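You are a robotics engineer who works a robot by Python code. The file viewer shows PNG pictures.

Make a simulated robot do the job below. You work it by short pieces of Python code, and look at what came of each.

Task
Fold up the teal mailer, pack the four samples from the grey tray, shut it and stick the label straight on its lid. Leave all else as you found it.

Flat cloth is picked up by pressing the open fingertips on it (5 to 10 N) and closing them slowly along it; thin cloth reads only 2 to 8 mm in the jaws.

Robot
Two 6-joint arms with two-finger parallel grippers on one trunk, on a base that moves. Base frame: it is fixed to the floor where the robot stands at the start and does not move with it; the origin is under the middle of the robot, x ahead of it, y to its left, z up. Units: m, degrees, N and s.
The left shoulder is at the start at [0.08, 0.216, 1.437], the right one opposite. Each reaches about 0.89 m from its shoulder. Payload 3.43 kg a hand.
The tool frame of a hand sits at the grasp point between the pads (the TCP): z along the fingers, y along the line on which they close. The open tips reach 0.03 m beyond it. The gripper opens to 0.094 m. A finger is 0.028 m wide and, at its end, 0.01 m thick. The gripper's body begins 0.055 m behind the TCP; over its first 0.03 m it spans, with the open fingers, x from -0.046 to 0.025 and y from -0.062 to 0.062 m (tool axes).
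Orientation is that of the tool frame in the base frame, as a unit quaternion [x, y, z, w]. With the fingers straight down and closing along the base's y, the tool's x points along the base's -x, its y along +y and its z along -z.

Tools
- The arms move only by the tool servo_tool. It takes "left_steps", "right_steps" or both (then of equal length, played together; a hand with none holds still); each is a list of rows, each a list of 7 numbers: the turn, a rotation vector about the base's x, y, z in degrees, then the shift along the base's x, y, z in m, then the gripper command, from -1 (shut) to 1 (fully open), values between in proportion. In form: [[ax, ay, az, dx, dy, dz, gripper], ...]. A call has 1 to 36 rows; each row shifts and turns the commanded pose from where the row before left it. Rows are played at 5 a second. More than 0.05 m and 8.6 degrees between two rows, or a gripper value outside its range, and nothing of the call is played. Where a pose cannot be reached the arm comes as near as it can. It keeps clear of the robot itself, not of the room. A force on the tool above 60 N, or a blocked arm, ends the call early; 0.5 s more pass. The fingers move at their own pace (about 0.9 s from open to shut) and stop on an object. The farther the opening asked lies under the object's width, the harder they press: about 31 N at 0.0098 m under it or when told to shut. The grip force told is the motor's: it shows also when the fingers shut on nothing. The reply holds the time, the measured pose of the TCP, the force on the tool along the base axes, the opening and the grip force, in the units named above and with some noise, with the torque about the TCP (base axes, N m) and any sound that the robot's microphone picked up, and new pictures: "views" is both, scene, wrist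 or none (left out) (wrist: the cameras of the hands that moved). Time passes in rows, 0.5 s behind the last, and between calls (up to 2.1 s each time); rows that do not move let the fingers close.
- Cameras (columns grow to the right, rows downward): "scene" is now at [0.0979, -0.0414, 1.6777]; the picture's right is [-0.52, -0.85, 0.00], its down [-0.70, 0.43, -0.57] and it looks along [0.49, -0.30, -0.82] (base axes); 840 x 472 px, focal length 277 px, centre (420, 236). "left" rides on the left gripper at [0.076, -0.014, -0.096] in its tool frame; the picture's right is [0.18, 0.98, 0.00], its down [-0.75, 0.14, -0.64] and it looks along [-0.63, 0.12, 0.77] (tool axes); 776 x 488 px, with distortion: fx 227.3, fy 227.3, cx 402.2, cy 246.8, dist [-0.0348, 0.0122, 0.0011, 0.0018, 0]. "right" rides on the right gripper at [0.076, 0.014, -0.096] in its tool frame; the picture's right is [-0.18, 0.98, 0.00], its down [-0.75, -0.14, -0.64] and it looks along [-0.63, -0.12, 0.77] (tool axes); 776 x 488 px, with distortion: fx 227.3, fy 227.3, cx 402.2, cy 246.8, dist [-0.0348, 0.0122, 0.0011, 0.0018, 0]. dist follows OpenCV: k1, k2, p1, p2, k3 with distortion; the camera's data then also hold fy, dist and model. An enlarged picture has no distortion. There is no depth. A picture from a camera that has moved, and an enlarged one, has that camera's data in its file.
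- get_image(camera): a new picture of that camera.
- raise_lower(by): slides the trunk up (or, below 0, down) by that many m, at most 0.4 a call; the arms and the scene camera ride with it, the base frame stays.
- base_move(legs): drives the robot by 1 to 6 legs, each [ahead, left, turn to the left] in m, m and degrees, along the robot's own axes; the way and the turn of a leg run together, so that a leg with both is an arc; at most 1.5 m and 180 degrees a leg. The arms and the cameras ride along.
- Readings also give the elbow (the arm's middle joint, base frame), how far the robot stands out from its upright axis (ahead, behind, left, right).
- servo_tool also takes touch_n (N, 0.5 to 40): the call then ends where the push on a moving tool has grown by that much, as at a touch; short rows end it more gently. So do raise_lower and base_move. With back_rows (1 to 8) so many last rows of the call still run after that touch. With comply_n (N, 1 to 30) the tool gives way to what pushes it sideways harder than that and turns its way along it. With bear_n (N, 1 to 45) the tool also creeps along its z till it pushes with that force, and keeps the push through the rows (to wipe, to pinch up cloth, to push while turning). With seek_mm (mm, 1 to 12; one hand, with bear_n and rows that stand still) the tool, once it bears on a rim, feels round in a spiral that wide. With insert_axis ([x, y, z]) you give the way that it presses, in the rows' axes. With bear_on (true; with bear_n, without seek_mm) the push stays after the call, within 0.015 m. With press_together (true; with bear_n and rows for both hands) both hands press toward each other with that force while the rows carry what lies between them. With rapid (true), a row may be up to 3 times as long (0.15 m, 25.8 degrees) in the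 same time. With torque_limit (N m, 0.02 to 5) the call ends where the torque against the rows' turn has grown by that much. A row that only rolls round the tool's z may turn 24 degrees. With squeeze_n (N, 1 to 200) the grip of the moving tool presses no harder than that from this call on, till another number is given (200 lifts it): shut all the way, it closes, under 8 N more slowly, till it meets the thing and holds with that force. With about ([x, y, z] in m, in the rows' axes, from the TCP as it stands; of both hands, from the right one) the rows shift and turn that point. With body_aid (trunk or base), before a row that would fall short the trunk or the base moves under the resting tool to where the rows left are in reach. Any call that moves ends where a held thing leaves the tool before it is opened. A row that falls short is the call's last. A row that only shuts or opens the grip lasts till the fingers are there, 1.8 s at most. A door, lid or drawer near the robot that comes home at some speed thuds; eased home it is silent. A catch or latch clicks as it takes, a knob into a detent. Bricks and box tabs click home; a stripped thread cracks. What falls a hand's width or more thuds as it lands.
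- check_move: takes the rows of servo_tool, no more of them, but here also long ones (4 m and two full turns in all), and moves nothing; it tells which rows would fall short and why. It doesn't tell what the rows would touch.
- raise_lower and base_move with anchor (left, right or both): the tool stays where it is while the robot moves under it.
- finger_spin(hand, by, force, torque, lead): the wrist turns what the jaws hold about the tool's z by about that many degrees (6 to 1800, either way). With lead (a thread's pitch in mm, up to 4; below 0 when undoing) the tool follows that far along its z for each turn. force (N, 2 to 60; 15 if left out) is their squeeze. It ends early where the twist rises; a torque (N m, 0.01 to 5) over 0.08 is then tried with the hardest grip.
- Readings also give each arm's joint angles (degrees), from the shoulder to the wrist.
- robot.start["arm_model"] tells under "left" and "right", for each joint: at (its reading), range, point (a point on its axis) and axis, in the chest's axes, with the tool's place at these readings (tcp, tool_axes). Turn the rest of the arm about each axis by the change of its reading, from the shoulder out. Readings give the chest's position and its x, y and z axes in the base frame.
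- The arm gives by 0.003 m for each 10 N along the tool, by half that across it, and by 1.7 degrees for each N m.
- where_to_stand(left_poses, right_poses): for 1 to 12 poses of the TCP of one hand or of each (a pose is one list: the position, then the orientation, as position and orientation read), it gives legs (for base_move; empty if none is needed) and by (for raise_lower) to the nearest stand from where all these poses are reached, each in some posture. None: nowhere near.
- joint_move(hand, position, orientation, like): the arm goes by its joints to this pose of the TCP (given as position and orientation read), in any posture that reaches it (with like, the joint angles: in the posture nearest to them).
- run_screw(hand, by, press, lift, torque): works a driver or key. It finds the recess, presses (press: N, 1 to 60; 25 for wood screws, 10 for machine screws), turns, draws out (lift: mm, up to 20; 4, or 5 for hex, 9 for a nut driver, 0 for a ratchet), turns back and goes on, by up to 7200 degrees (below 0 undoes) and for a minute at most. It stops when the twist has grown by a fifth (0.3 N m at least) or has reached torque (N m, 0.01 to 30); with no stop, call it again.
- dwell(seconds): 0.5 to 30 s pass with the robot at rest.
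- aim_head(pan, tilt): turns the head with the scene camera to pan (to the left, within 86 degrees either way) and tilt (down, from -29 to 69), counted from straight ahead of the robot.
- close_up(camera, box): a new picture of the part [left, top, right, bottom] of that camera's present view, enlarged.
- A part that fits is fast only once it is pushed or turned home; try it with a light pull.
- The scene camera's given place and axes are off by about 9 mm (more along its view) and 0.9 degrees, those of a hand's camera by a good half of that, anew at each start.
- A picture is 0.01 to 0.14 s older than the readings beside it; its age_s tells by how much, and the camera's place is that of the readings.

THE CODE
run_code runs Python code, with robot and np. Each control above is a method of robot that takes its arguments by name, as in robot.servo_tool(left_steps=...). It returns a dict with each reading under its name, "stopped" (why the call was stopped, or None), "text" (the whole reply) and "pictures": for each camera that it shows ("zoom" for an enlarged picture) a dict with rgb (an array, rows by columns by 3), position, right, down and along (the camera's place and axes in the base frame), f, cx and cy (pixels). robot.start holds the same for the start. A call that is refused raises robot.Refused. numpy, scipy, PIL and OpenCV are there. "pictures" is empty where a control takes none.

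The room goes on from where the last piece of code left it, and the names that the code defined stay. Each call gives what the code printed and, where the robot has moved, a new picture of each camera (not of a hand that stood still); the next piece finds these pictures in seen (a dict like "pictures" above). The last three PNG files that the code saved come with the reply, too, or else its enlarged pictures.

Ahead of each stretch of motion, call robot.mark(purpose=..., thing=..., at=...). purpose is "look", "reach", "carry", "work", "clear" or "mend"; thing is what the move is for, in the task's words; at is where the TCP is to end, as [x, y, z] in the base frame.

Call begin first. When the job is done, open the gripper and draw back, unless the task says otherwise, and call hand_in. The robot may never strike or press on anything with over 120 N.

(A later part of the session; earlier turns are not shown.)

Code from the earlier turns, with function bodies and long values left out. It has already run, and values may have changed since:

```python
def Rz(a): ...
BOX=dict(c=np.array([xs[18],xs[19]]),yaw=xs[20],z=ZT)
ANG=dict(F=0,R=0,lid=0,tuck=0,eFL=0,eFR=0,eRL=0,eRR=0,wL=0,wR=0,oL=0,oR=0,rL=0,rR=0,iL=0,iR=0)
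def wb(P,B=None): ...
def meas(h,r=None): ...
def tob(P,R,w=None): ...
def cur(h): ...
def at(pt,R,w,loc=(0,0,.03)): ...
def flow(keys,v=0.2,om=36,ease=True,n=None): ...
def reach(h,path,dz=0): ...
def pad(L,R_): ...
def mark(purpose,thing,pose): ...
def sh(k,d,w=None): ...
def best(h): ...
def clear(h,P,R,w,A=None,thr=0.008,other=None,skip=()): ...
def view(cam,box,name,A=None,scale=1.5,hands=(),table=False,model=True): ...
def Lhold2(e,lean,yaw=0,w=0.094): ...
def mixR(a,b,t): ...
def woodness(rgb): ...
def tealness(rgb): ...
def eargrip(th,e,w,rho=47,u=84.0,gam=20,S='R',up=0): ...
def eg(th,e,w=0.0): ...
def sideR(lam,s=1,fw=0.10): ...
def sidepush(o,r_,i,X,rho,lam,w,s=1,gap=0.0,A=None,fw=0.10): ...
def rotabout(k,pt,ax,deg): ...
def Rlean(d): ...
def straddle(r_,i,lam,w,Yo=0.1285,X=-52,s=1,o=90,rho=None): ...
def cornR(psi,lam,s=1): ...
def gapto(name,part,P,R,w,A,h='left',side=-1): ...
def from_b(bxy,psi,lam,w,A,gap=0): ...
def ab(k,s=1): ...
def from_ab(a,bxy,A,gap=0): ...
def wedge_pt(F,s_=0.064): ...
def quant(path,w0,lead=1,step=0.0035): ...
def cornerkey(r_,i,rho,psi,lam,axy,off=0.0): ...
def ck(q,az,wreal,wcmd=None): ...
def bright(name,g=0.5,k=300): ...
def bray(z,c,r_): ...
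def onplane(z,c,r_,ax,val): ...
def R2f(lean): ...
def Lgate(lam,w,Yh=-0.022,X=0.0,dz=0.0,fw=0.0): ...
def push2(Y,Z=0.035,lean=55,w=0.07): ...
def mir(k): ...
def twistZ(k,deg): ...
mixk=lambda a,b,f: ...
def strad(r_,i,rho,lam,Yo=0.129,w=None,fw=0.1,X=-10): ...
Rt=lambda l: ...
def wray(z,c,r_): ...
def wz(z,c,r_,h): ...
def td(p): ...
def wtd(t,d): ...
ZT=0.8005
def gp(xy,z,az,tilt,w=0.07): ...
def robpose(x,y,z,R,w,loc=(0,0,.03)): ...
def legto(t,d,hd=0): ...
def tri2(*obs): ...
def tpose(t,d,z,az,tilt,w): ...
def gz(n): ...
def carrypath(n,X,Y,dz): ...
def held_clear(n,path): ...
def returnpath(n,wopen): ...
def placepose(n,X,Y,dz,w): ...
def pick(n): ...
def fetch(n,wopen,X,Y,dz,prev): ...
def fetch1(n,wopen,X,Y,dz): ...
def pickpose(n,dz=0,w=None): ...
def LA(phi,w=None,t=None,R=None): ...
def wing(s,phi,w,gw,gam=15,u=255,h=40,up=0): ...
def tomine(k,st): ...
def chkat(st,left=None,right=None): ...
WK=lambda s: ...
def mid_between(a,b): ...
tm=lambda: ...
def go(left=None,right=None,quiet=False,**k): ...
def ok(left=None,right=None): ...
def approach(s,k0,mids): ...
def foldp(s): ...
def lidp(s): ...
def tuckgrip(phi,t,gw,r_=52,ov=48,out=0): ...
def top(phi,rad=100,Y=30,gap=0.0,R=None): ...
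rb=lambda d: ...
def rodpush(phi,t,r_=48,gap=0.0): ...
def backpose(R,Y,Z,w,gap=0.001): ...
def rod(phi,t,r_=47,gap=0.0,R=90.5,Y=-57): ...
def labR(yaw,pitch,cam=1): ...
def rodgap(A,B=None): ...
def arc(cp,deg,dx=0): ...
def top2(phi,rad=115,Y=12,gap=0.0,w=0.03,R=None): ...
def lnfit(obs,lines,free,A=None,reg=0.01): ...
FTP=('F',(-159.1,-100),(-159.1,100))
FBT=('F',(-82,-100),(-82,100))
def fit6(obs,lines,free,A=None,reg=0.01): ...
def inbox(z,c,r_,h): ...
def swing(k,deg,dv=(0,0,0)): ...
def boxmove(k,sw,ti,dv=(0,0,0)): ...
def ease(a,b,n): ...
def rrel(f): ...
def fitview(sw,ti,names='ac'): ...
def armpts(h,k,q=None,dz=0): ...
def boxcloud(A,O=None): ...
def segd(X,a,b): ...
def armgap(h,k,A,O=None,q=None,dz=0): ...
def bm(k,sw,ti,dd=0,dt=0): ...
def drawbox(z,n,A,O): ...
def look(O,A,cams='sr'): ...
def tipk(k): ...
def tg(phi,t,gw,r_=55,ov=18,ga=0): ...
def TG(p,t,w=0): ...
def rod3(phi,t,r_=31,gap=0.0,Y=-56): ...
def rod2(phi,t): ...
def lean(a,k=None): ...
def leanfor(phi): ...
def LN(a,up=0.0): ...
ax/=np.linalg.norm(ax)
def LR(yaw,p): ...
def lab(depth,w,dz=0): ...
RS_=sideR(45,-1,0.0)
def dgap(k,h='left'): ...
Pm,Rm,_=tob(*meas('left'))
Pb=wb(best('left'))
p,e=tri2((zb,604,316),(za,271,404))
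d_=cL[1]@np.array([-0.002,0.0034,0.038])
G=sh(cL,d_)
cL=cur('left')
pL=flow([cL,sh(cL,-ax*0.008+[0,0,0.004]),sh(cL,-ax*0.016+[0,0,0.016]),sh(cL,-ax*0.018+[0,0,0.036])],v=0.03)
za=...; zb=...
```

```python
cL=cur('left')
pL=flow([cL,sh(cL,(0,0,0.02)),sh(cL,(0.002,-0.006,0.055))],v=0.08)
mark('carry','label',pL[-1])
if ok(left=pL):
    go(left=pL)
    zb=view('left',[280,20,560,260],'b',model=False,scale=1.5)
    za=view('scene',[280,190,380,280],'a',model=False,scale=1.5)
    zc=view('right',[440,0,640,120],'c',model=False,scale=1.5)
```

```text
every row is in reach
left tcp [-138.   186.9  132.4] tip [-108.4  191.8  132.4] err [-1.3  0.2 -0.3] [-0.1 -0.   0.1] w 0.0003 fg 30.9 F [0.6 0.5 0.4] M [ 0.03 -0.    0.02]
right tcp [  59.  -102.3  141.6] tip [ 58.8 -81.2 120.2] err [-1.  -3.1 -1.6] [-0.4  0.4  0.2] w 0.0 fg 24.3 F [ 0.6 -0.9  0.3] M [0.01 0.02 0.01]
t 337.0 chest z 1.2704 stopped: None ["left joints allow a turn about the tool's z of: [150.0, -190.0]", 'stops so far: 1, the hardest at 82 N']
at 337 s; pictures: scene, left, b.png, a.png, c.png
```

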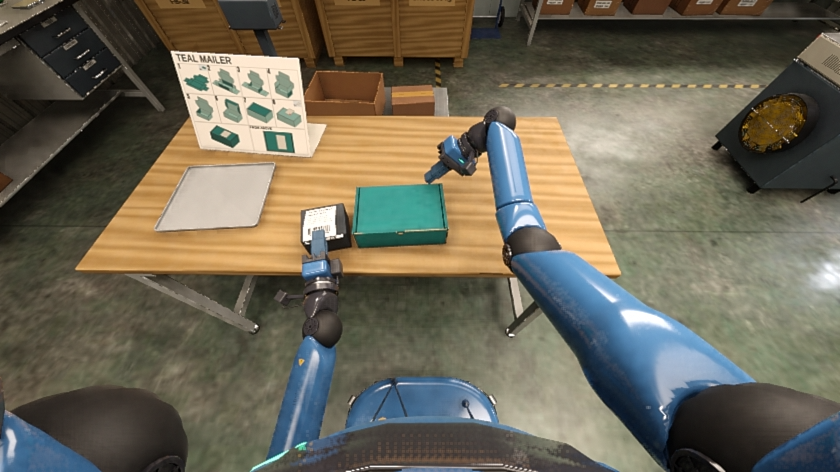

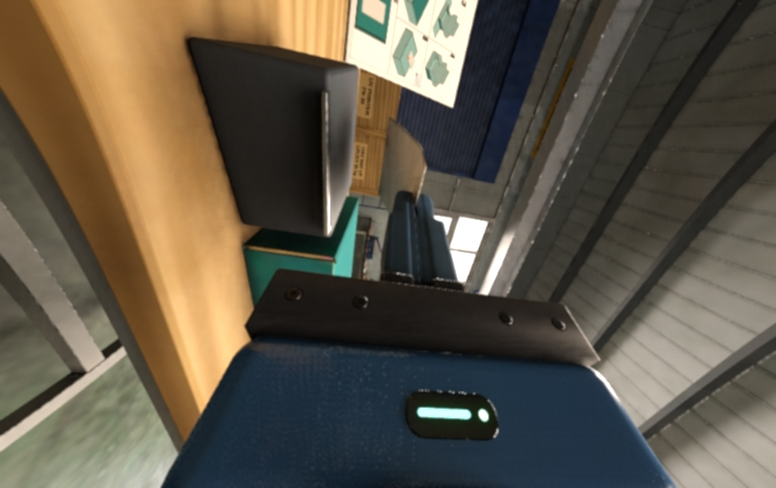

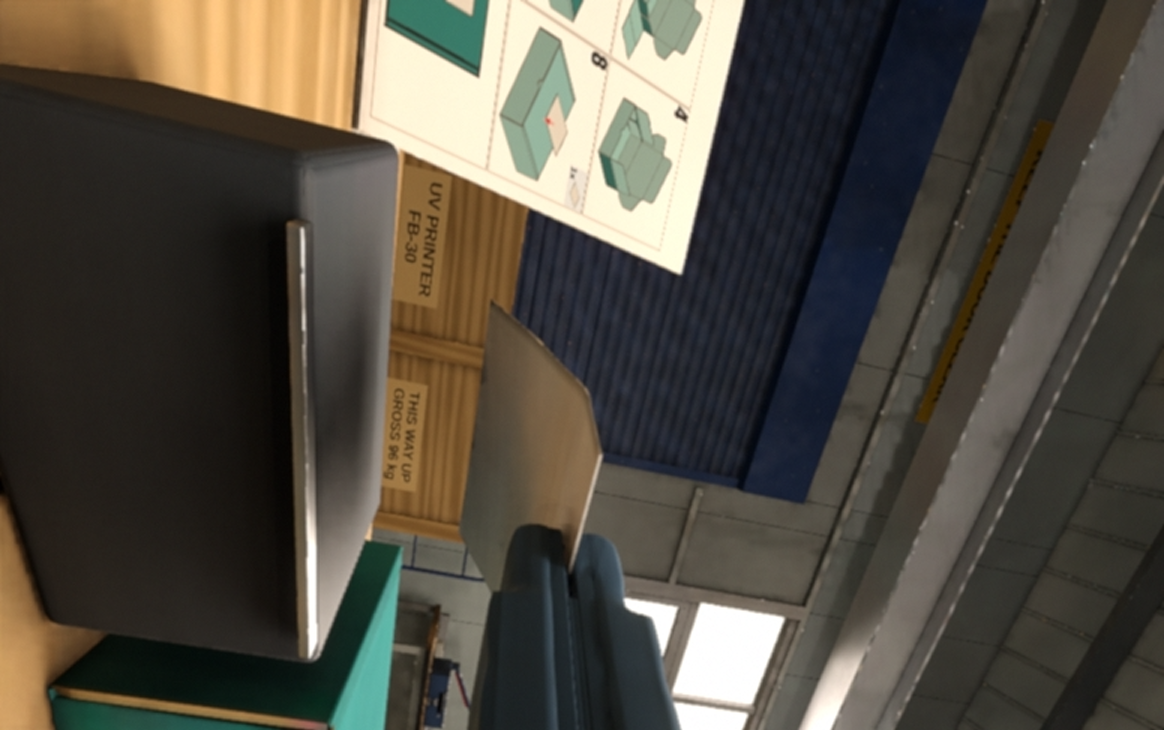

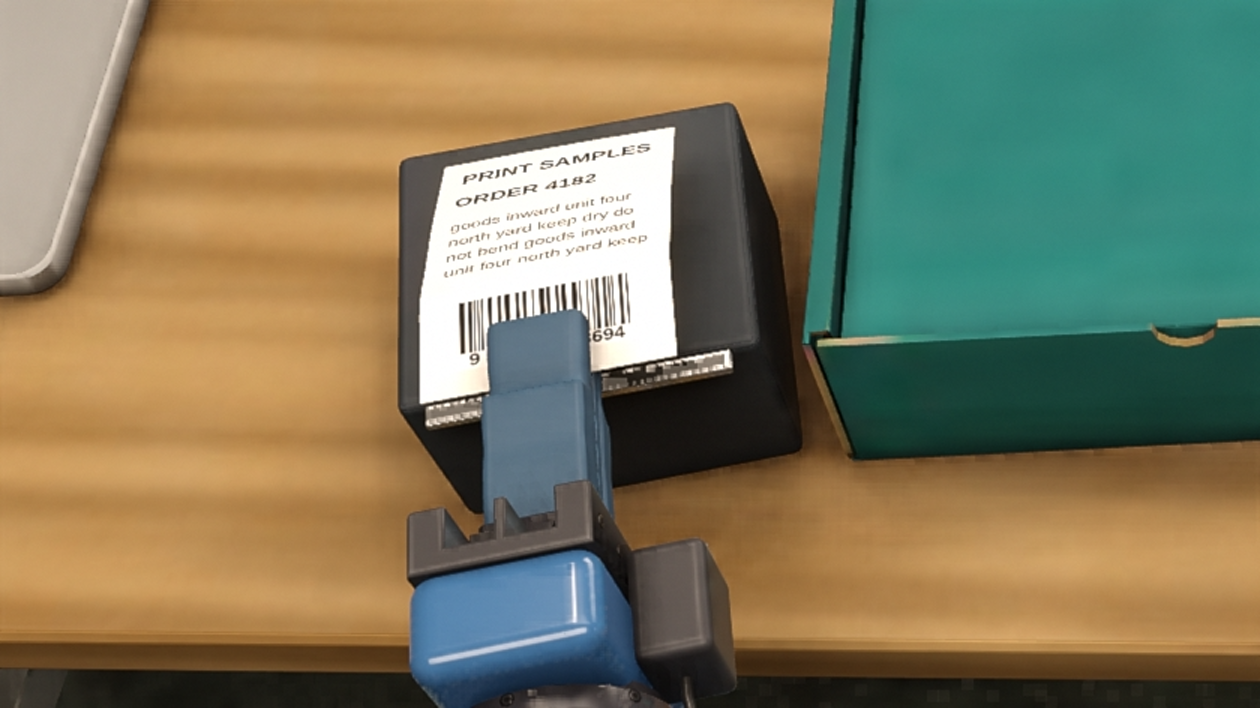

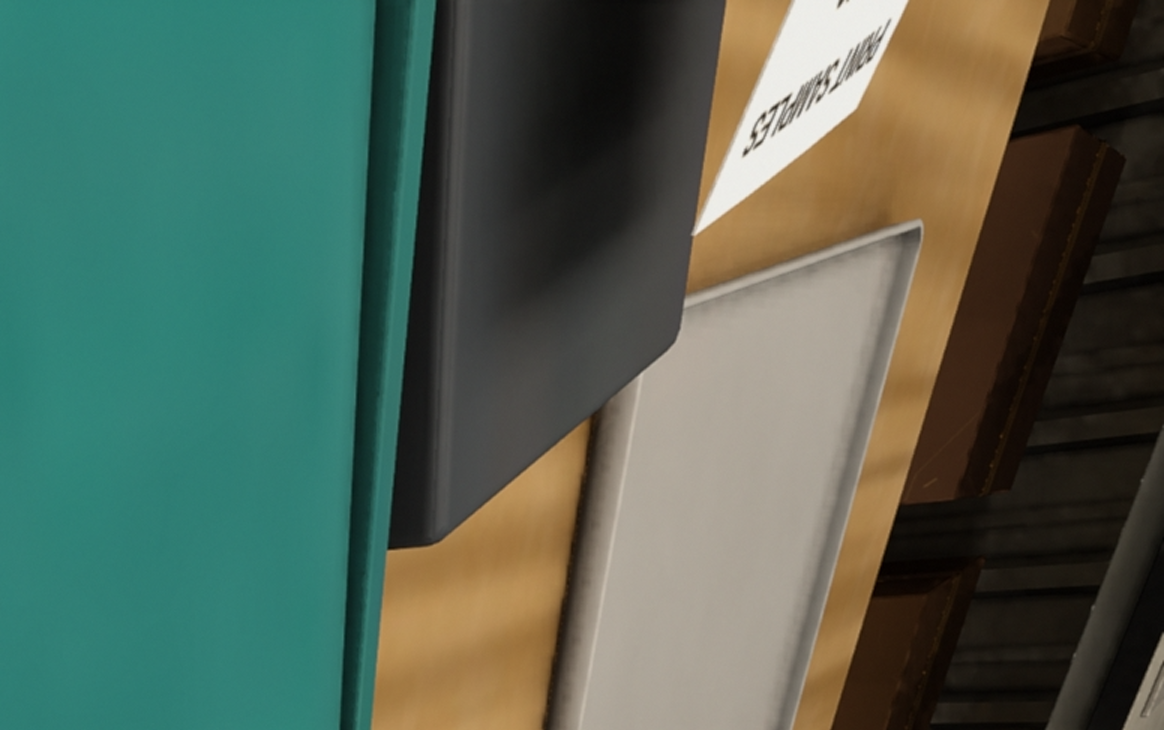

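```python
Pm,Rm,_=tob(*meas('left'));TP={}
for nm,pb,pa in (('NL',(602,458),(421,403)),('FL',(492,301),(444,168)),('FR',(462,537),(676,127))):
    p,e=tri2((zb,)+pb,(za,)+pa);TP[nm]=(wb(p)-Pm)@Rm;print(nm,(wb(p)*1e3).round(1),round(e*1e3,1),'tool',(TP[nm]*1e3).round(1))
p=wz(za,677,354,ZT+Pm[2]+TP['NL'][1]);TP['NR']=(wb(p)-Pm)@Rm;print('NR',TP['NR']*1e3)
for nm,pc,pa in (('FR',(694,235),(676,127)),('FL',(856,108),(444,168))):
    p,e=tri2((zc,)+pc,(za,)+pa);print(nm,'rightcam',((wb(p)-Pm)@Rm*1e3).round(1),round(e*1e3,1))
for pb in ((596,420),(587,387),(553,352),(520,324)):
    o,d=wray(zb,*pb);o=(wb(o)-Pm)@Rm;d=(Rz(-BOX['yaw'])@d)@Rm;print('edge',((o+d*(TP['NL'][0]-o[0])/d[0])*1e3).round(1))
print('yaw in hand',np.degrees(np.arctan2((TP['FL']+TP['FR']-TP['NL']-TP['NR'])[0],(TP['FL']+TP['FR']-TP['NL']-TP['NR'])[2])))
zs=view('scene',[345,175,455,255],'s',model=False,scale=1.6)
```

```text
NL [-131.4  224.9  133.4] 0.9 tool [36.5  1.1 12.7]
FL [-24.2 242.7 109.9] 1.0 tool [ 36.7 -22.4 121.4]
FR [-12.3 167.4 110.9] 0.5 tool [-39.6 -21.6 120.9]
NR [-38.3008   1.0371  13.5559]
FR rightcam [-38.6 -24.6 123.4] 0.3
FL rightcam [ 38.4 -24.9 123.6] 0.4
edge [36.5  0.8 29.6]
edge [36.5  0.5 50.5]
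edge [36.5 -6.3 74.2]
edge [ 36.5 -14.5  96.2]
yaw in hand -0.2889299875188186
at 337 s; pictures: s.png
```

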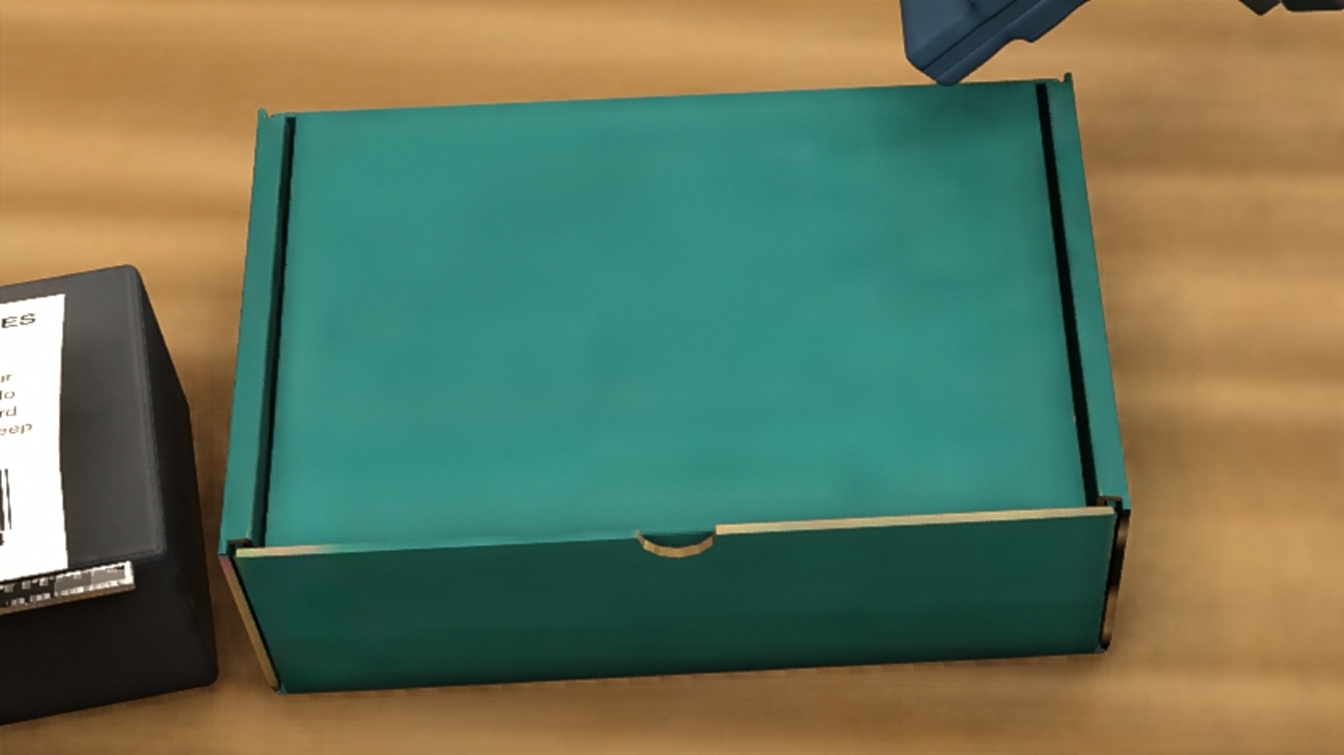

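```python
obs14=[(zs,261,110,'oL',82,204.3),(zs,1069,74,'oR',82,-204.3),(zs,223,556,'oL',-82,204.3),(zs,1127,511,'oR',-82,-204.3),(zs,283,690,'oL',-82,125.2),(zs,1104,650,'oR',-82,-125.2),(zs,676,551,'F',-148.3,0)]
lines14=[(zs,400,546)+FTP,(zs,1000,517)+FTP,(zs,400,687)+FBT,(zs,1000,656)+FBT,(zs,294,120,'lid',(158.6,116),(315.8,116)),(zs,267,540,'lid',(158.6,116),(315.8,116)),(zs,1037,88,'lid',(158.6,-116),(315.8,-116)),(zs,1086,500,'lid',(158.6,-116),(315.8,-116))]
A9,B9=lnfit(obs14,lines14,['x','y','yaw','F'])
for a,b in (((294,120),(1037,88)),((267,540),(1086,500)),((400,546),(1000,517)),((400,109),(880,86))):
    v=wb(wz(zs,*a,ZT+0.079),B9)-wb(wz(zs,*b,ZT+0.079),B9);print('edge yaw',round(np.degrees(np.arctan2(-v[0],v[1])),2),(wb(wz(zs,*a,ZT+0.079),B9)*1e3).round(1),(wb(wz(zs,*b,ZT+0.079),B9)*1e3).round(1))
BOX.update(B9);ANG.update(A9)
FE=np.array([-0.0011,-0.023,0.122])
def labpose(p,X,Z,Y=-0.0195): return at((X,Y,Z),LR(0.3,p),0.0,loc=FE)
HOV=labpose(3,0.057,0.0875)
cL=cur('left')
pL=flow([cL,at((-0.075,0.09,0.130),LR(5,1.5),0),sh(HOV,(-0.004,0.012,0.01)),HOV],v=0.14)
for k in pL: print((tipk(k)*1e3).round(),((k[0]+k[1]@FE)*1e3).round(),clear('left',*k,A=ANG,thr=0.02,other=cur('right')),dgap(k))
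print(reach('left',pL))
mark('carry','label',HOV)
if ok(left=pL):
    go(left=pL)
    zs=view('scene',[345,175,455,255],'s',model=False,scale=1.6)
    zc=view('right',[260,0,560,240],'c',model=False,scale=1.5)
    zb=view('left',[280,20,560,260],'b',model=False,scale=1.5)
```

```text
{'x': -0.2, 'y': -0.7, 'yaw': -0.2, 'F': 90.6} res [0.9 0.9 1.4 1.1 1.4 0.7 1.3] [ 0.2  0.3 -0.1 -0.3 -0.2  0.7 -0.1 -0.6]
edge yaw -0.08 [ 78.3 115.9  79. ] [  77.9 -115.8   79. ]
edge yaw -0.0 [-77.7 114.5  79. ] [ -77.7 -115.    79. ]
edge yaw -0.05 [-81.9  77.4  79. ] [-82.  -90.3  79. ]
edge yaw 0.3 [80.9 83.2 79. ] [ 81.7 -66.7  79. ]
[-105.  181.  133.] [-14. 194. 109.] {} 49
[-97. 156. 132.] [ -6. 168. 108.] {} 48
[-89. 132. 131.] [  2. 142. 107.] {} 47
[-81. 108. 131.] [ 10. 116. 106.] {} 49
[-73.  84. 130.] [ 18.  90. 104.] {} 62
[-63.  59. 129.] [ 28.  63. 103.] {} 79
[-53.  34. 128.] [ 38.  37. 102.] {} 94
[-44.  11. 127.] [ 47.  11. 100.] {} 88
[-36. -11. 124.] [ 54. -11.  96.] {} 87
[-34. -19. 115.] [ 57. -20.  88.] {} 88
{'bad': [], 'lo': array([-36., -28., 106., -73., -41., -23.]), 'hi': array([ -9.,  -6., 124., -71., -22., -19.]), 'step': np.float64(5.0)}
every row is in reach
left tcp [-63.7 -17.4 116.5] tip [-33.7 -17.4 115.1] err [-0.   1.6 -0.4] [-0.  -0.3 -0.2] w 0.0003 fg 30.7 F [-0.1 -0.2 -0.2] M [ 0.01  0.01 -0.01]
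right tcp [  59.5 -101.3  141.6] tip [ 59.2 -80.2 120.2] err [-0.9 -3.1 -1.6] [-0.4  0.4  0.2] w 0.0 fg 23.8 F [ 0.3 -0.7  0.4] M [-0.   -0.02  0.03]
t 339.4 chest z 1.2704 stopped: None ["left joints allow a turn about the tool's z of: [150.0, -190.0]", 'stops so far: 1, the hardest at 82 N']
at 339 s; pictures: scene, left, s.png, c.png, b.png
```

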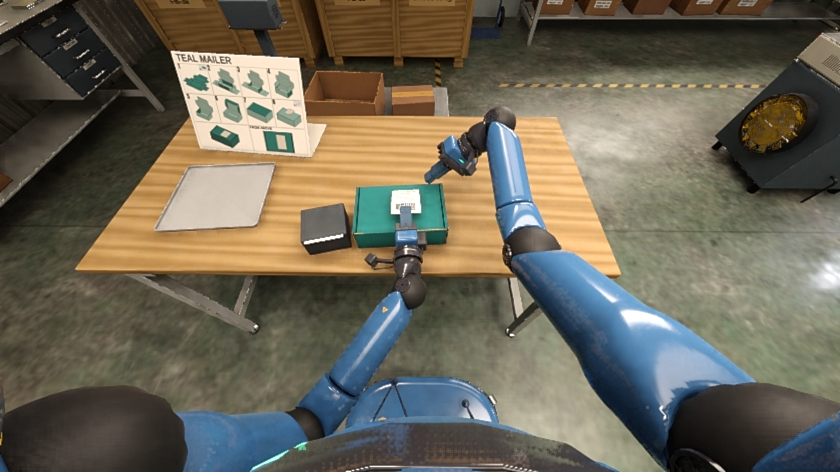

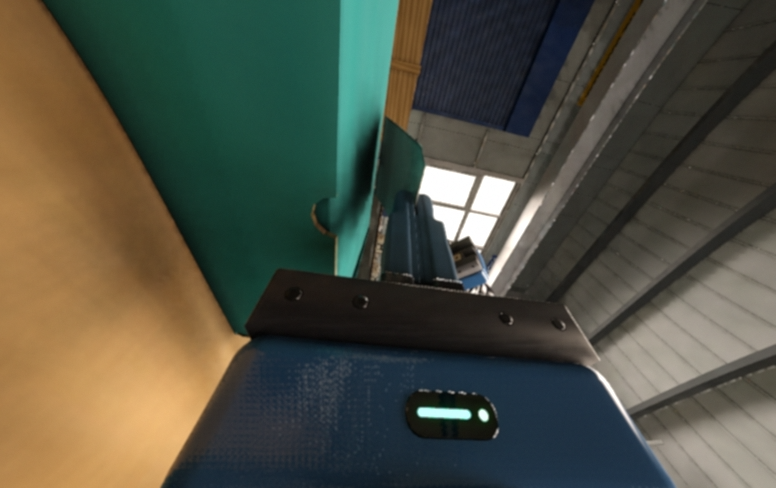

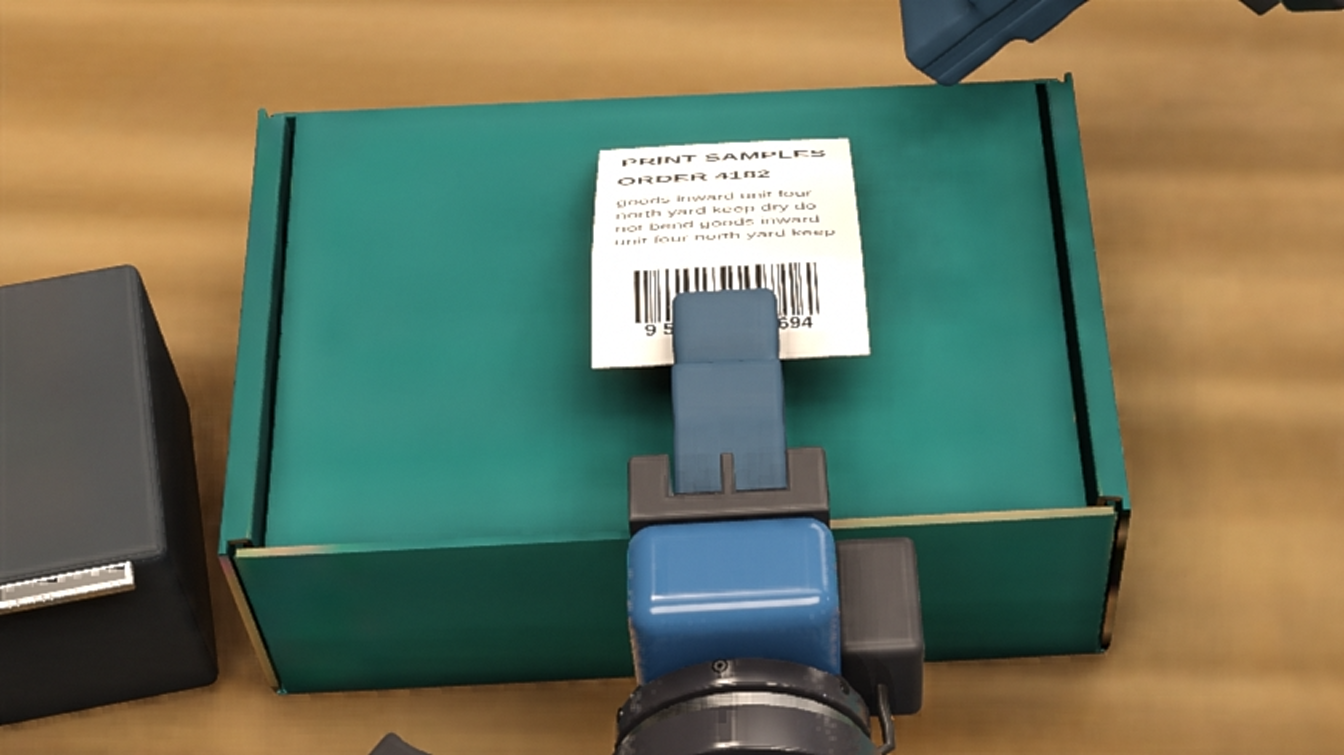

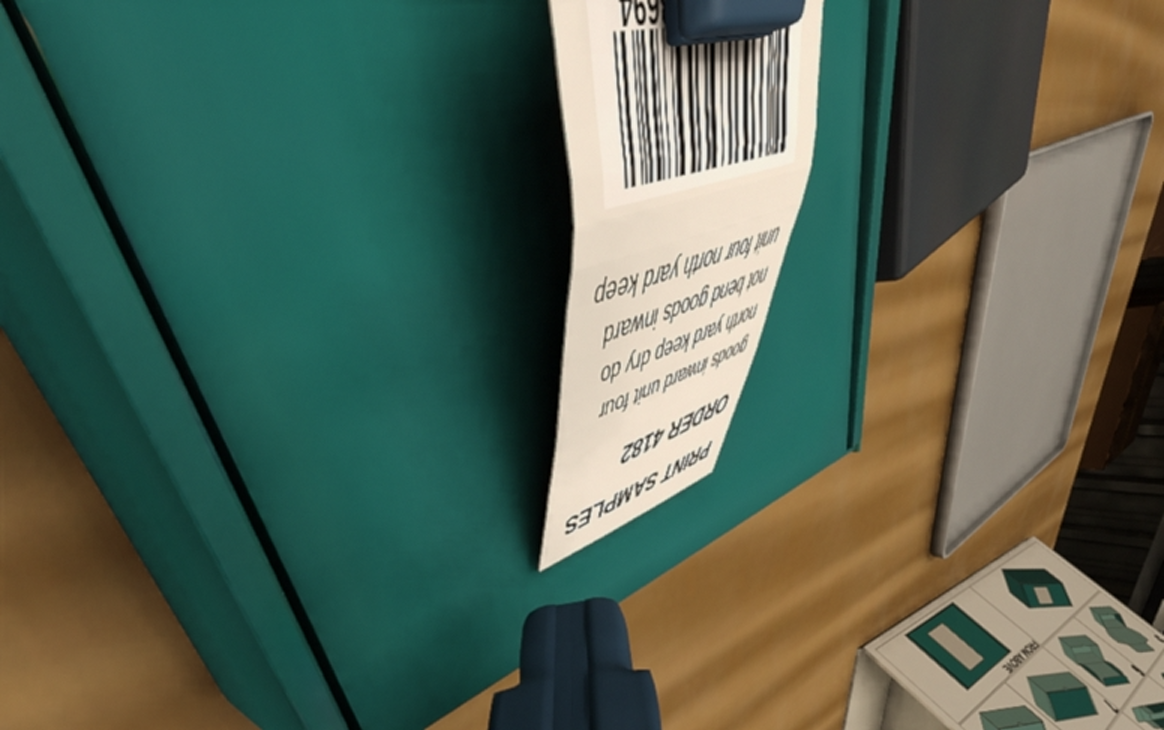

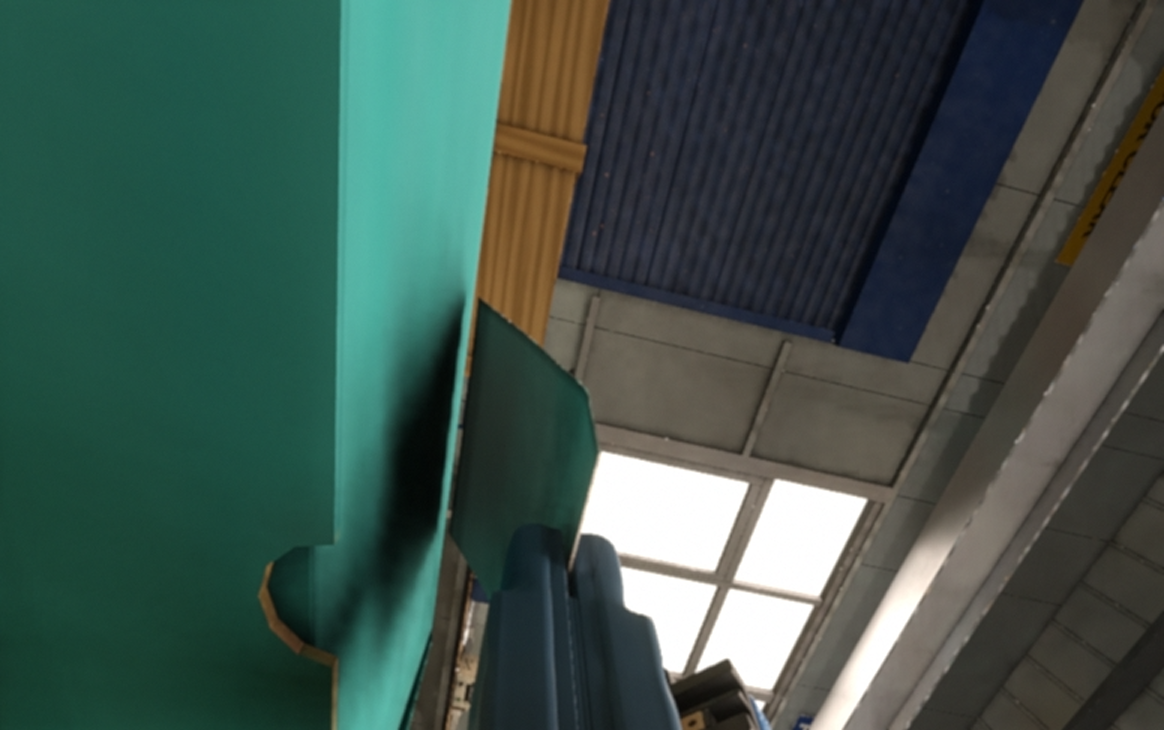

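```python
P_={}
for nm,ps,pc,pb in (('FL',(599,151),(713,473),(479,299)),('FR',(849,139),(540,571),(450,532))):
    p,e=tri2((zs,)+ps,(zc,)+pc);p2,e2=tri2((zs,)+ps,(zb,)+pb);P_[nm]=wb((p+p2)/2);print(nm,(wb(p)*1e3).round(1),round(e*1e3,1),(wb(p2)*1e3).round(1),round(e2*1e3,1))
p,e=tri2((zs,592,368),(zb,598,455));P_['NL']=wb(p);P_['NR']=wb(wz(zs,870,354,p[2]));print('N',(P_['NL']*1e3).round(1),(P_['NR']*1e3).round(1),e)
v=P_['FL']+P_['FR']-P_['NL']-P_['NR'];print('yaw long',np.degrees(np.arctan2(v[1],v[0])))
for a,b in (('FL','FR'),('NL','NR')): v=P_[a]-P_[b];print('yaw edge',np.degrees(np.arctan2(-v[0],v[1])))
p,e=tri2((zs,294,120),(zc,848,449));print('lid rear left',wb(p)*1e3,e)
```

```text
FL [57.2 21.2 82.3] 0.1 [54.4 19.7 84.7] 1.3
FR [ 56.9 -55.6  82.8] 0.1 [ 54.5 -55.9  85.1] 0.5
N [-51.9  19.5 116.3] [-51.  -55.5 116.3] 0.0012678058921848404
yaw long 0.18544516478261786
yaw edge -0.056847174591487436
yaw edge 0.7190049808629853
lid rear left [ 79.6031 116.2406  78.2904] 0.0005108555844976577
at 339 s; pictures: none, as the robot has not moved
```

```python
cL,cR=cur('left'),cur('right')
eL=tipk(tob(*meas('left')))-tipk(cL)
def LT(X,Z,p,w=0.0): return at(np.array([X,-0.0188,Z])-eL,LR(-0.05,p),w)
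pL=flow([cL,LT(-0.0328,0.1105,3.2),LT(-0.0355,0.102,6.5),LT(-0.0378,0.0935,10)],v=0.03)
sg=-np.sign(RS_[2,1]);LOC=(0,sg*0.010,0.03);eR=np.array([-0.0009,-0.0031,-0.0016])
def RP(X,Z,Y=-0.0195): return at(np.array([X,Y,Z])-eR,RS_,0.0,loc=LOC)
pR=flow([cR,RP(0.048,0.105,-0.04),RP(0.042,0.088),RP(0.042,0.0835)],v=0.06)
print(len(pL),len(pR));pR=[cR]+pR
L2,R2=pad(pL,pR)
for kl,kr in zip(L2,R2): print((tipk(kl)*1e3).round(1),clear('left',*kl,A=ANG,thr=0.01,other=kr),((kr[0]+kr[1]@np.array(LOC))*1e3).round(),clear('right',*kr,A=ANG,thr=0.012))
mark('carry','label',pL[-1])
if ok(left=pL,right=pR):
    go(left=pL,right=pR)
    zs=view('scene',[345,175,455,255],'s',model=False,scale=1.6)
    zc=view('right',[260,0,560,240],'c',model=False,scale=1.5)
    zb=view('left',[280,20,560,260],'b',model=False,scale=1.5)
```

```text
4 8
[-32.9 -20.  112.4] {} [ 60. -84. 115.] {}
[-34.4 -20.3 105.1] {} [ 59. -78. 115.] {}
[-36.8 -20.3  97.3] {'fm-lid': 9.2} [ 56. -66. 114.] {}
[-37.8 -20.3  93.7] {'fm-F': 7.5, 'fm-lid': 6.3, 'fm-tuck': 9.6} [ 54. -55. 112.] {}
[-37.8 -20.3  93.7] {'fm-F': 7.5, 'fm-lid': 6.3, 'fm-tuck': 9.6} [ 51. -44. 109.] {}
[-37.8 -20.3  93.7] {'fm-F': 7.5, 'fm-lid': 6.3, 'fm-tuck': 9.6} [ 48. -34. 106.] {}
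[-37.8 -20.3  93.7] {'fm-F': 7.5, 'fm-lid': 6.3, 'fm-tuck': 9.6} [ 45. -23.  99.] {}
[-37.8 -20.3  93.7] {'fm-F': 7.5, 'fm-lid': 6.3, 'fm-tuck': 9.6} [ 43. -16.  90.] {'fm-lid': 11.6}
[-37.8 -20.3  93.7] {'fm-F': 7.5, 'fm-lid': 6.3, 'fm-tuck': 9.6} [ 43. -16.  85.] {'fm-lid': 6.5}
every row is in reach
left tcp [-67.2 -20.7  99.4] tip [-37.6 -20.5  94.3] err [ 0.2 -0.4  0.5] [-0.1 -0.2  0.4] w 0.0003 fg 31.0 F [ 0.  -0.4  0.7] M [ 0.01 -0.02  0.02]
right tcp [ 42.3 -32.4 112.3] tip [ 42.  -11.4  90.9] err [-0.6 -1.9 -1.1] [-0.4  0.4  0.4] w 0.0 fg 23.7 F [-0.2 -0.5 -0.2] M [ 0.    0.02 -0.01]
t 341.5 chest z 1.2704 stopped: None ["left joints allow a turn about the tool's z of: [140.0, -200.0]", "right joints allow a turn about the tool's z of: [150.0, -180.0]", 'stops so far: 1, the hardest at 82 N']
at 342 s; pictures: scene, right, left, s.png, c.png, b.png
```

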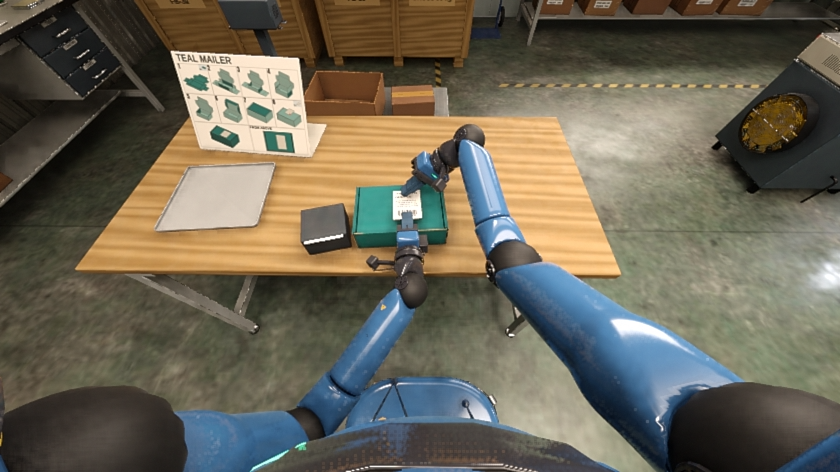

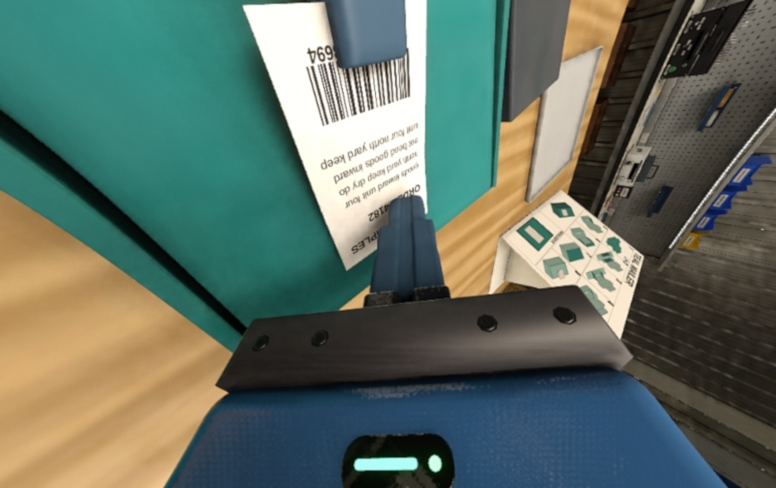

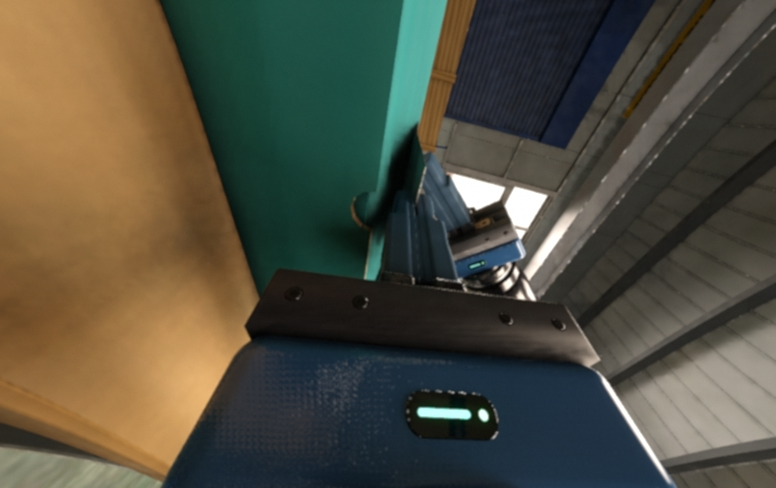

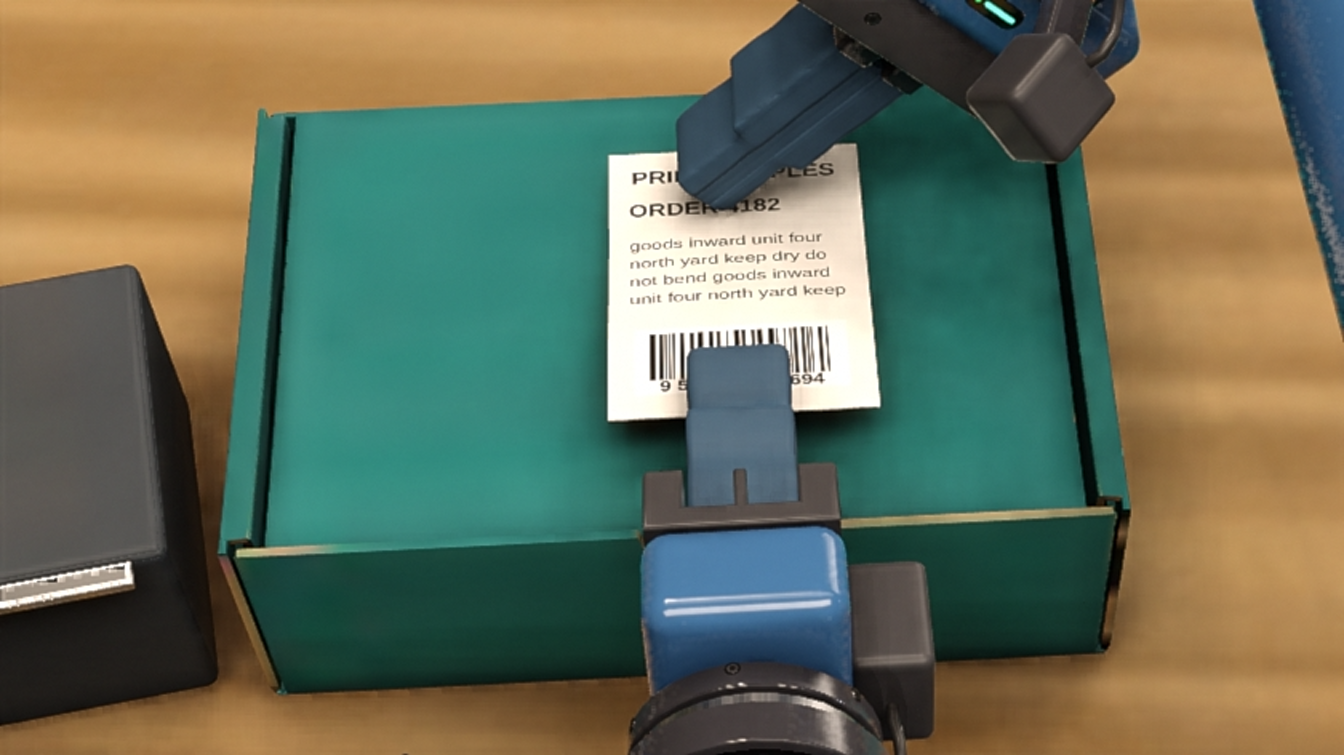

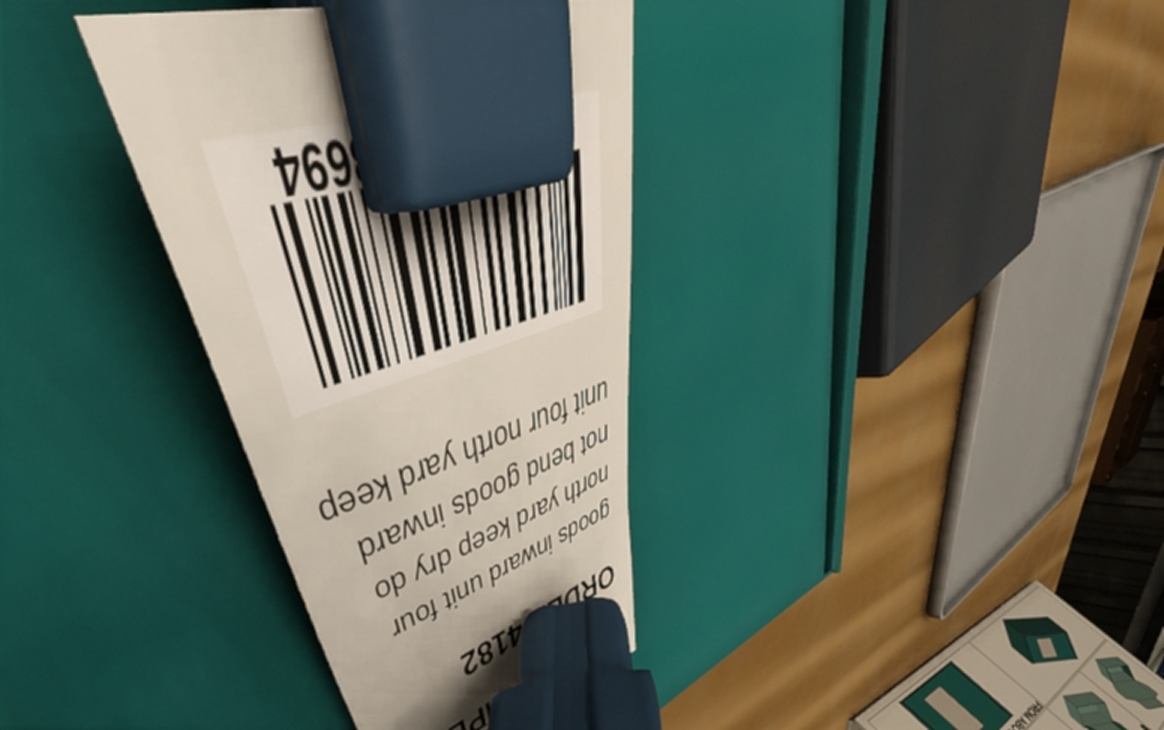

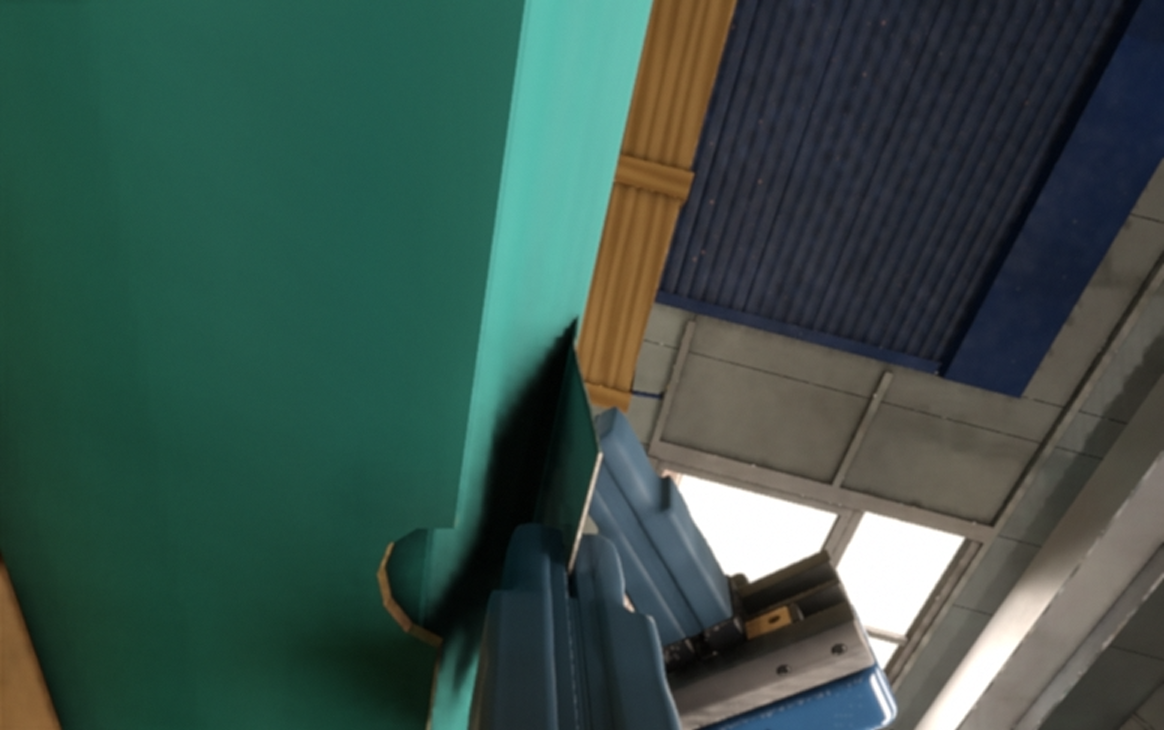

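```python
a,b=wb(wz(zs,609,156,ZT+0.0793)),wb(wz(zs,856,144,ZT+0.0793));v=a-b;print((a*1e3).round(1),(b*1e3).round(1),np.degrees(np.arctan2(-v[0],v[1])))
cR=cur('right')
pR=[sh(cR,(0,0,-z)) for z in (0.003,0.005,0.0065,0.0078)];pR+=[pR[-1]]*2
mark('work','label (press its far end on)',pR[-1])
if abs(a[0]-0.057)<0.005 and ok(right=pR):
    go(right=pR)
    zs=view('scene',[345,175,455,255],'s',model=False,scale=1.6)
    zb=view('left',[280,20,560,260],'b',model=False,scale=1.5)
```

```text
[57.6 18.2 79.3] [ 58.  -57.9  79.3] 0.293097893352994
every row is in reach
left tcp [-67.  -20.8  99.4] tip [-37.5 -20.6  94.3] err [ 0.3 -0.5  0.5] [-0.1 -0.2  0.4] w 0.0003 fg 31.2 F [ 2.4  0.3 -1.1] M [ 0.03  0.02 -0.02]
right tcp [ 42.3 -32.2 107.5] tip [ 42.1 -11.1  86.2] err [-0.6 -1.7  1.9] [-0.3  0.3  0.4] w 0.0 fg 24.1 F [-1.2  0.6  5.2] M [ 0.09 -0.01 -0.01]
t 342.8 chest z 1.2715 stopped: None ["right joints allow a turn about the tool's z of: [160.0, -180.0]", 'stops so far: 1, the hardest at 82 N']
at 343 s; pictures: scene, right, s.png, b.png
```

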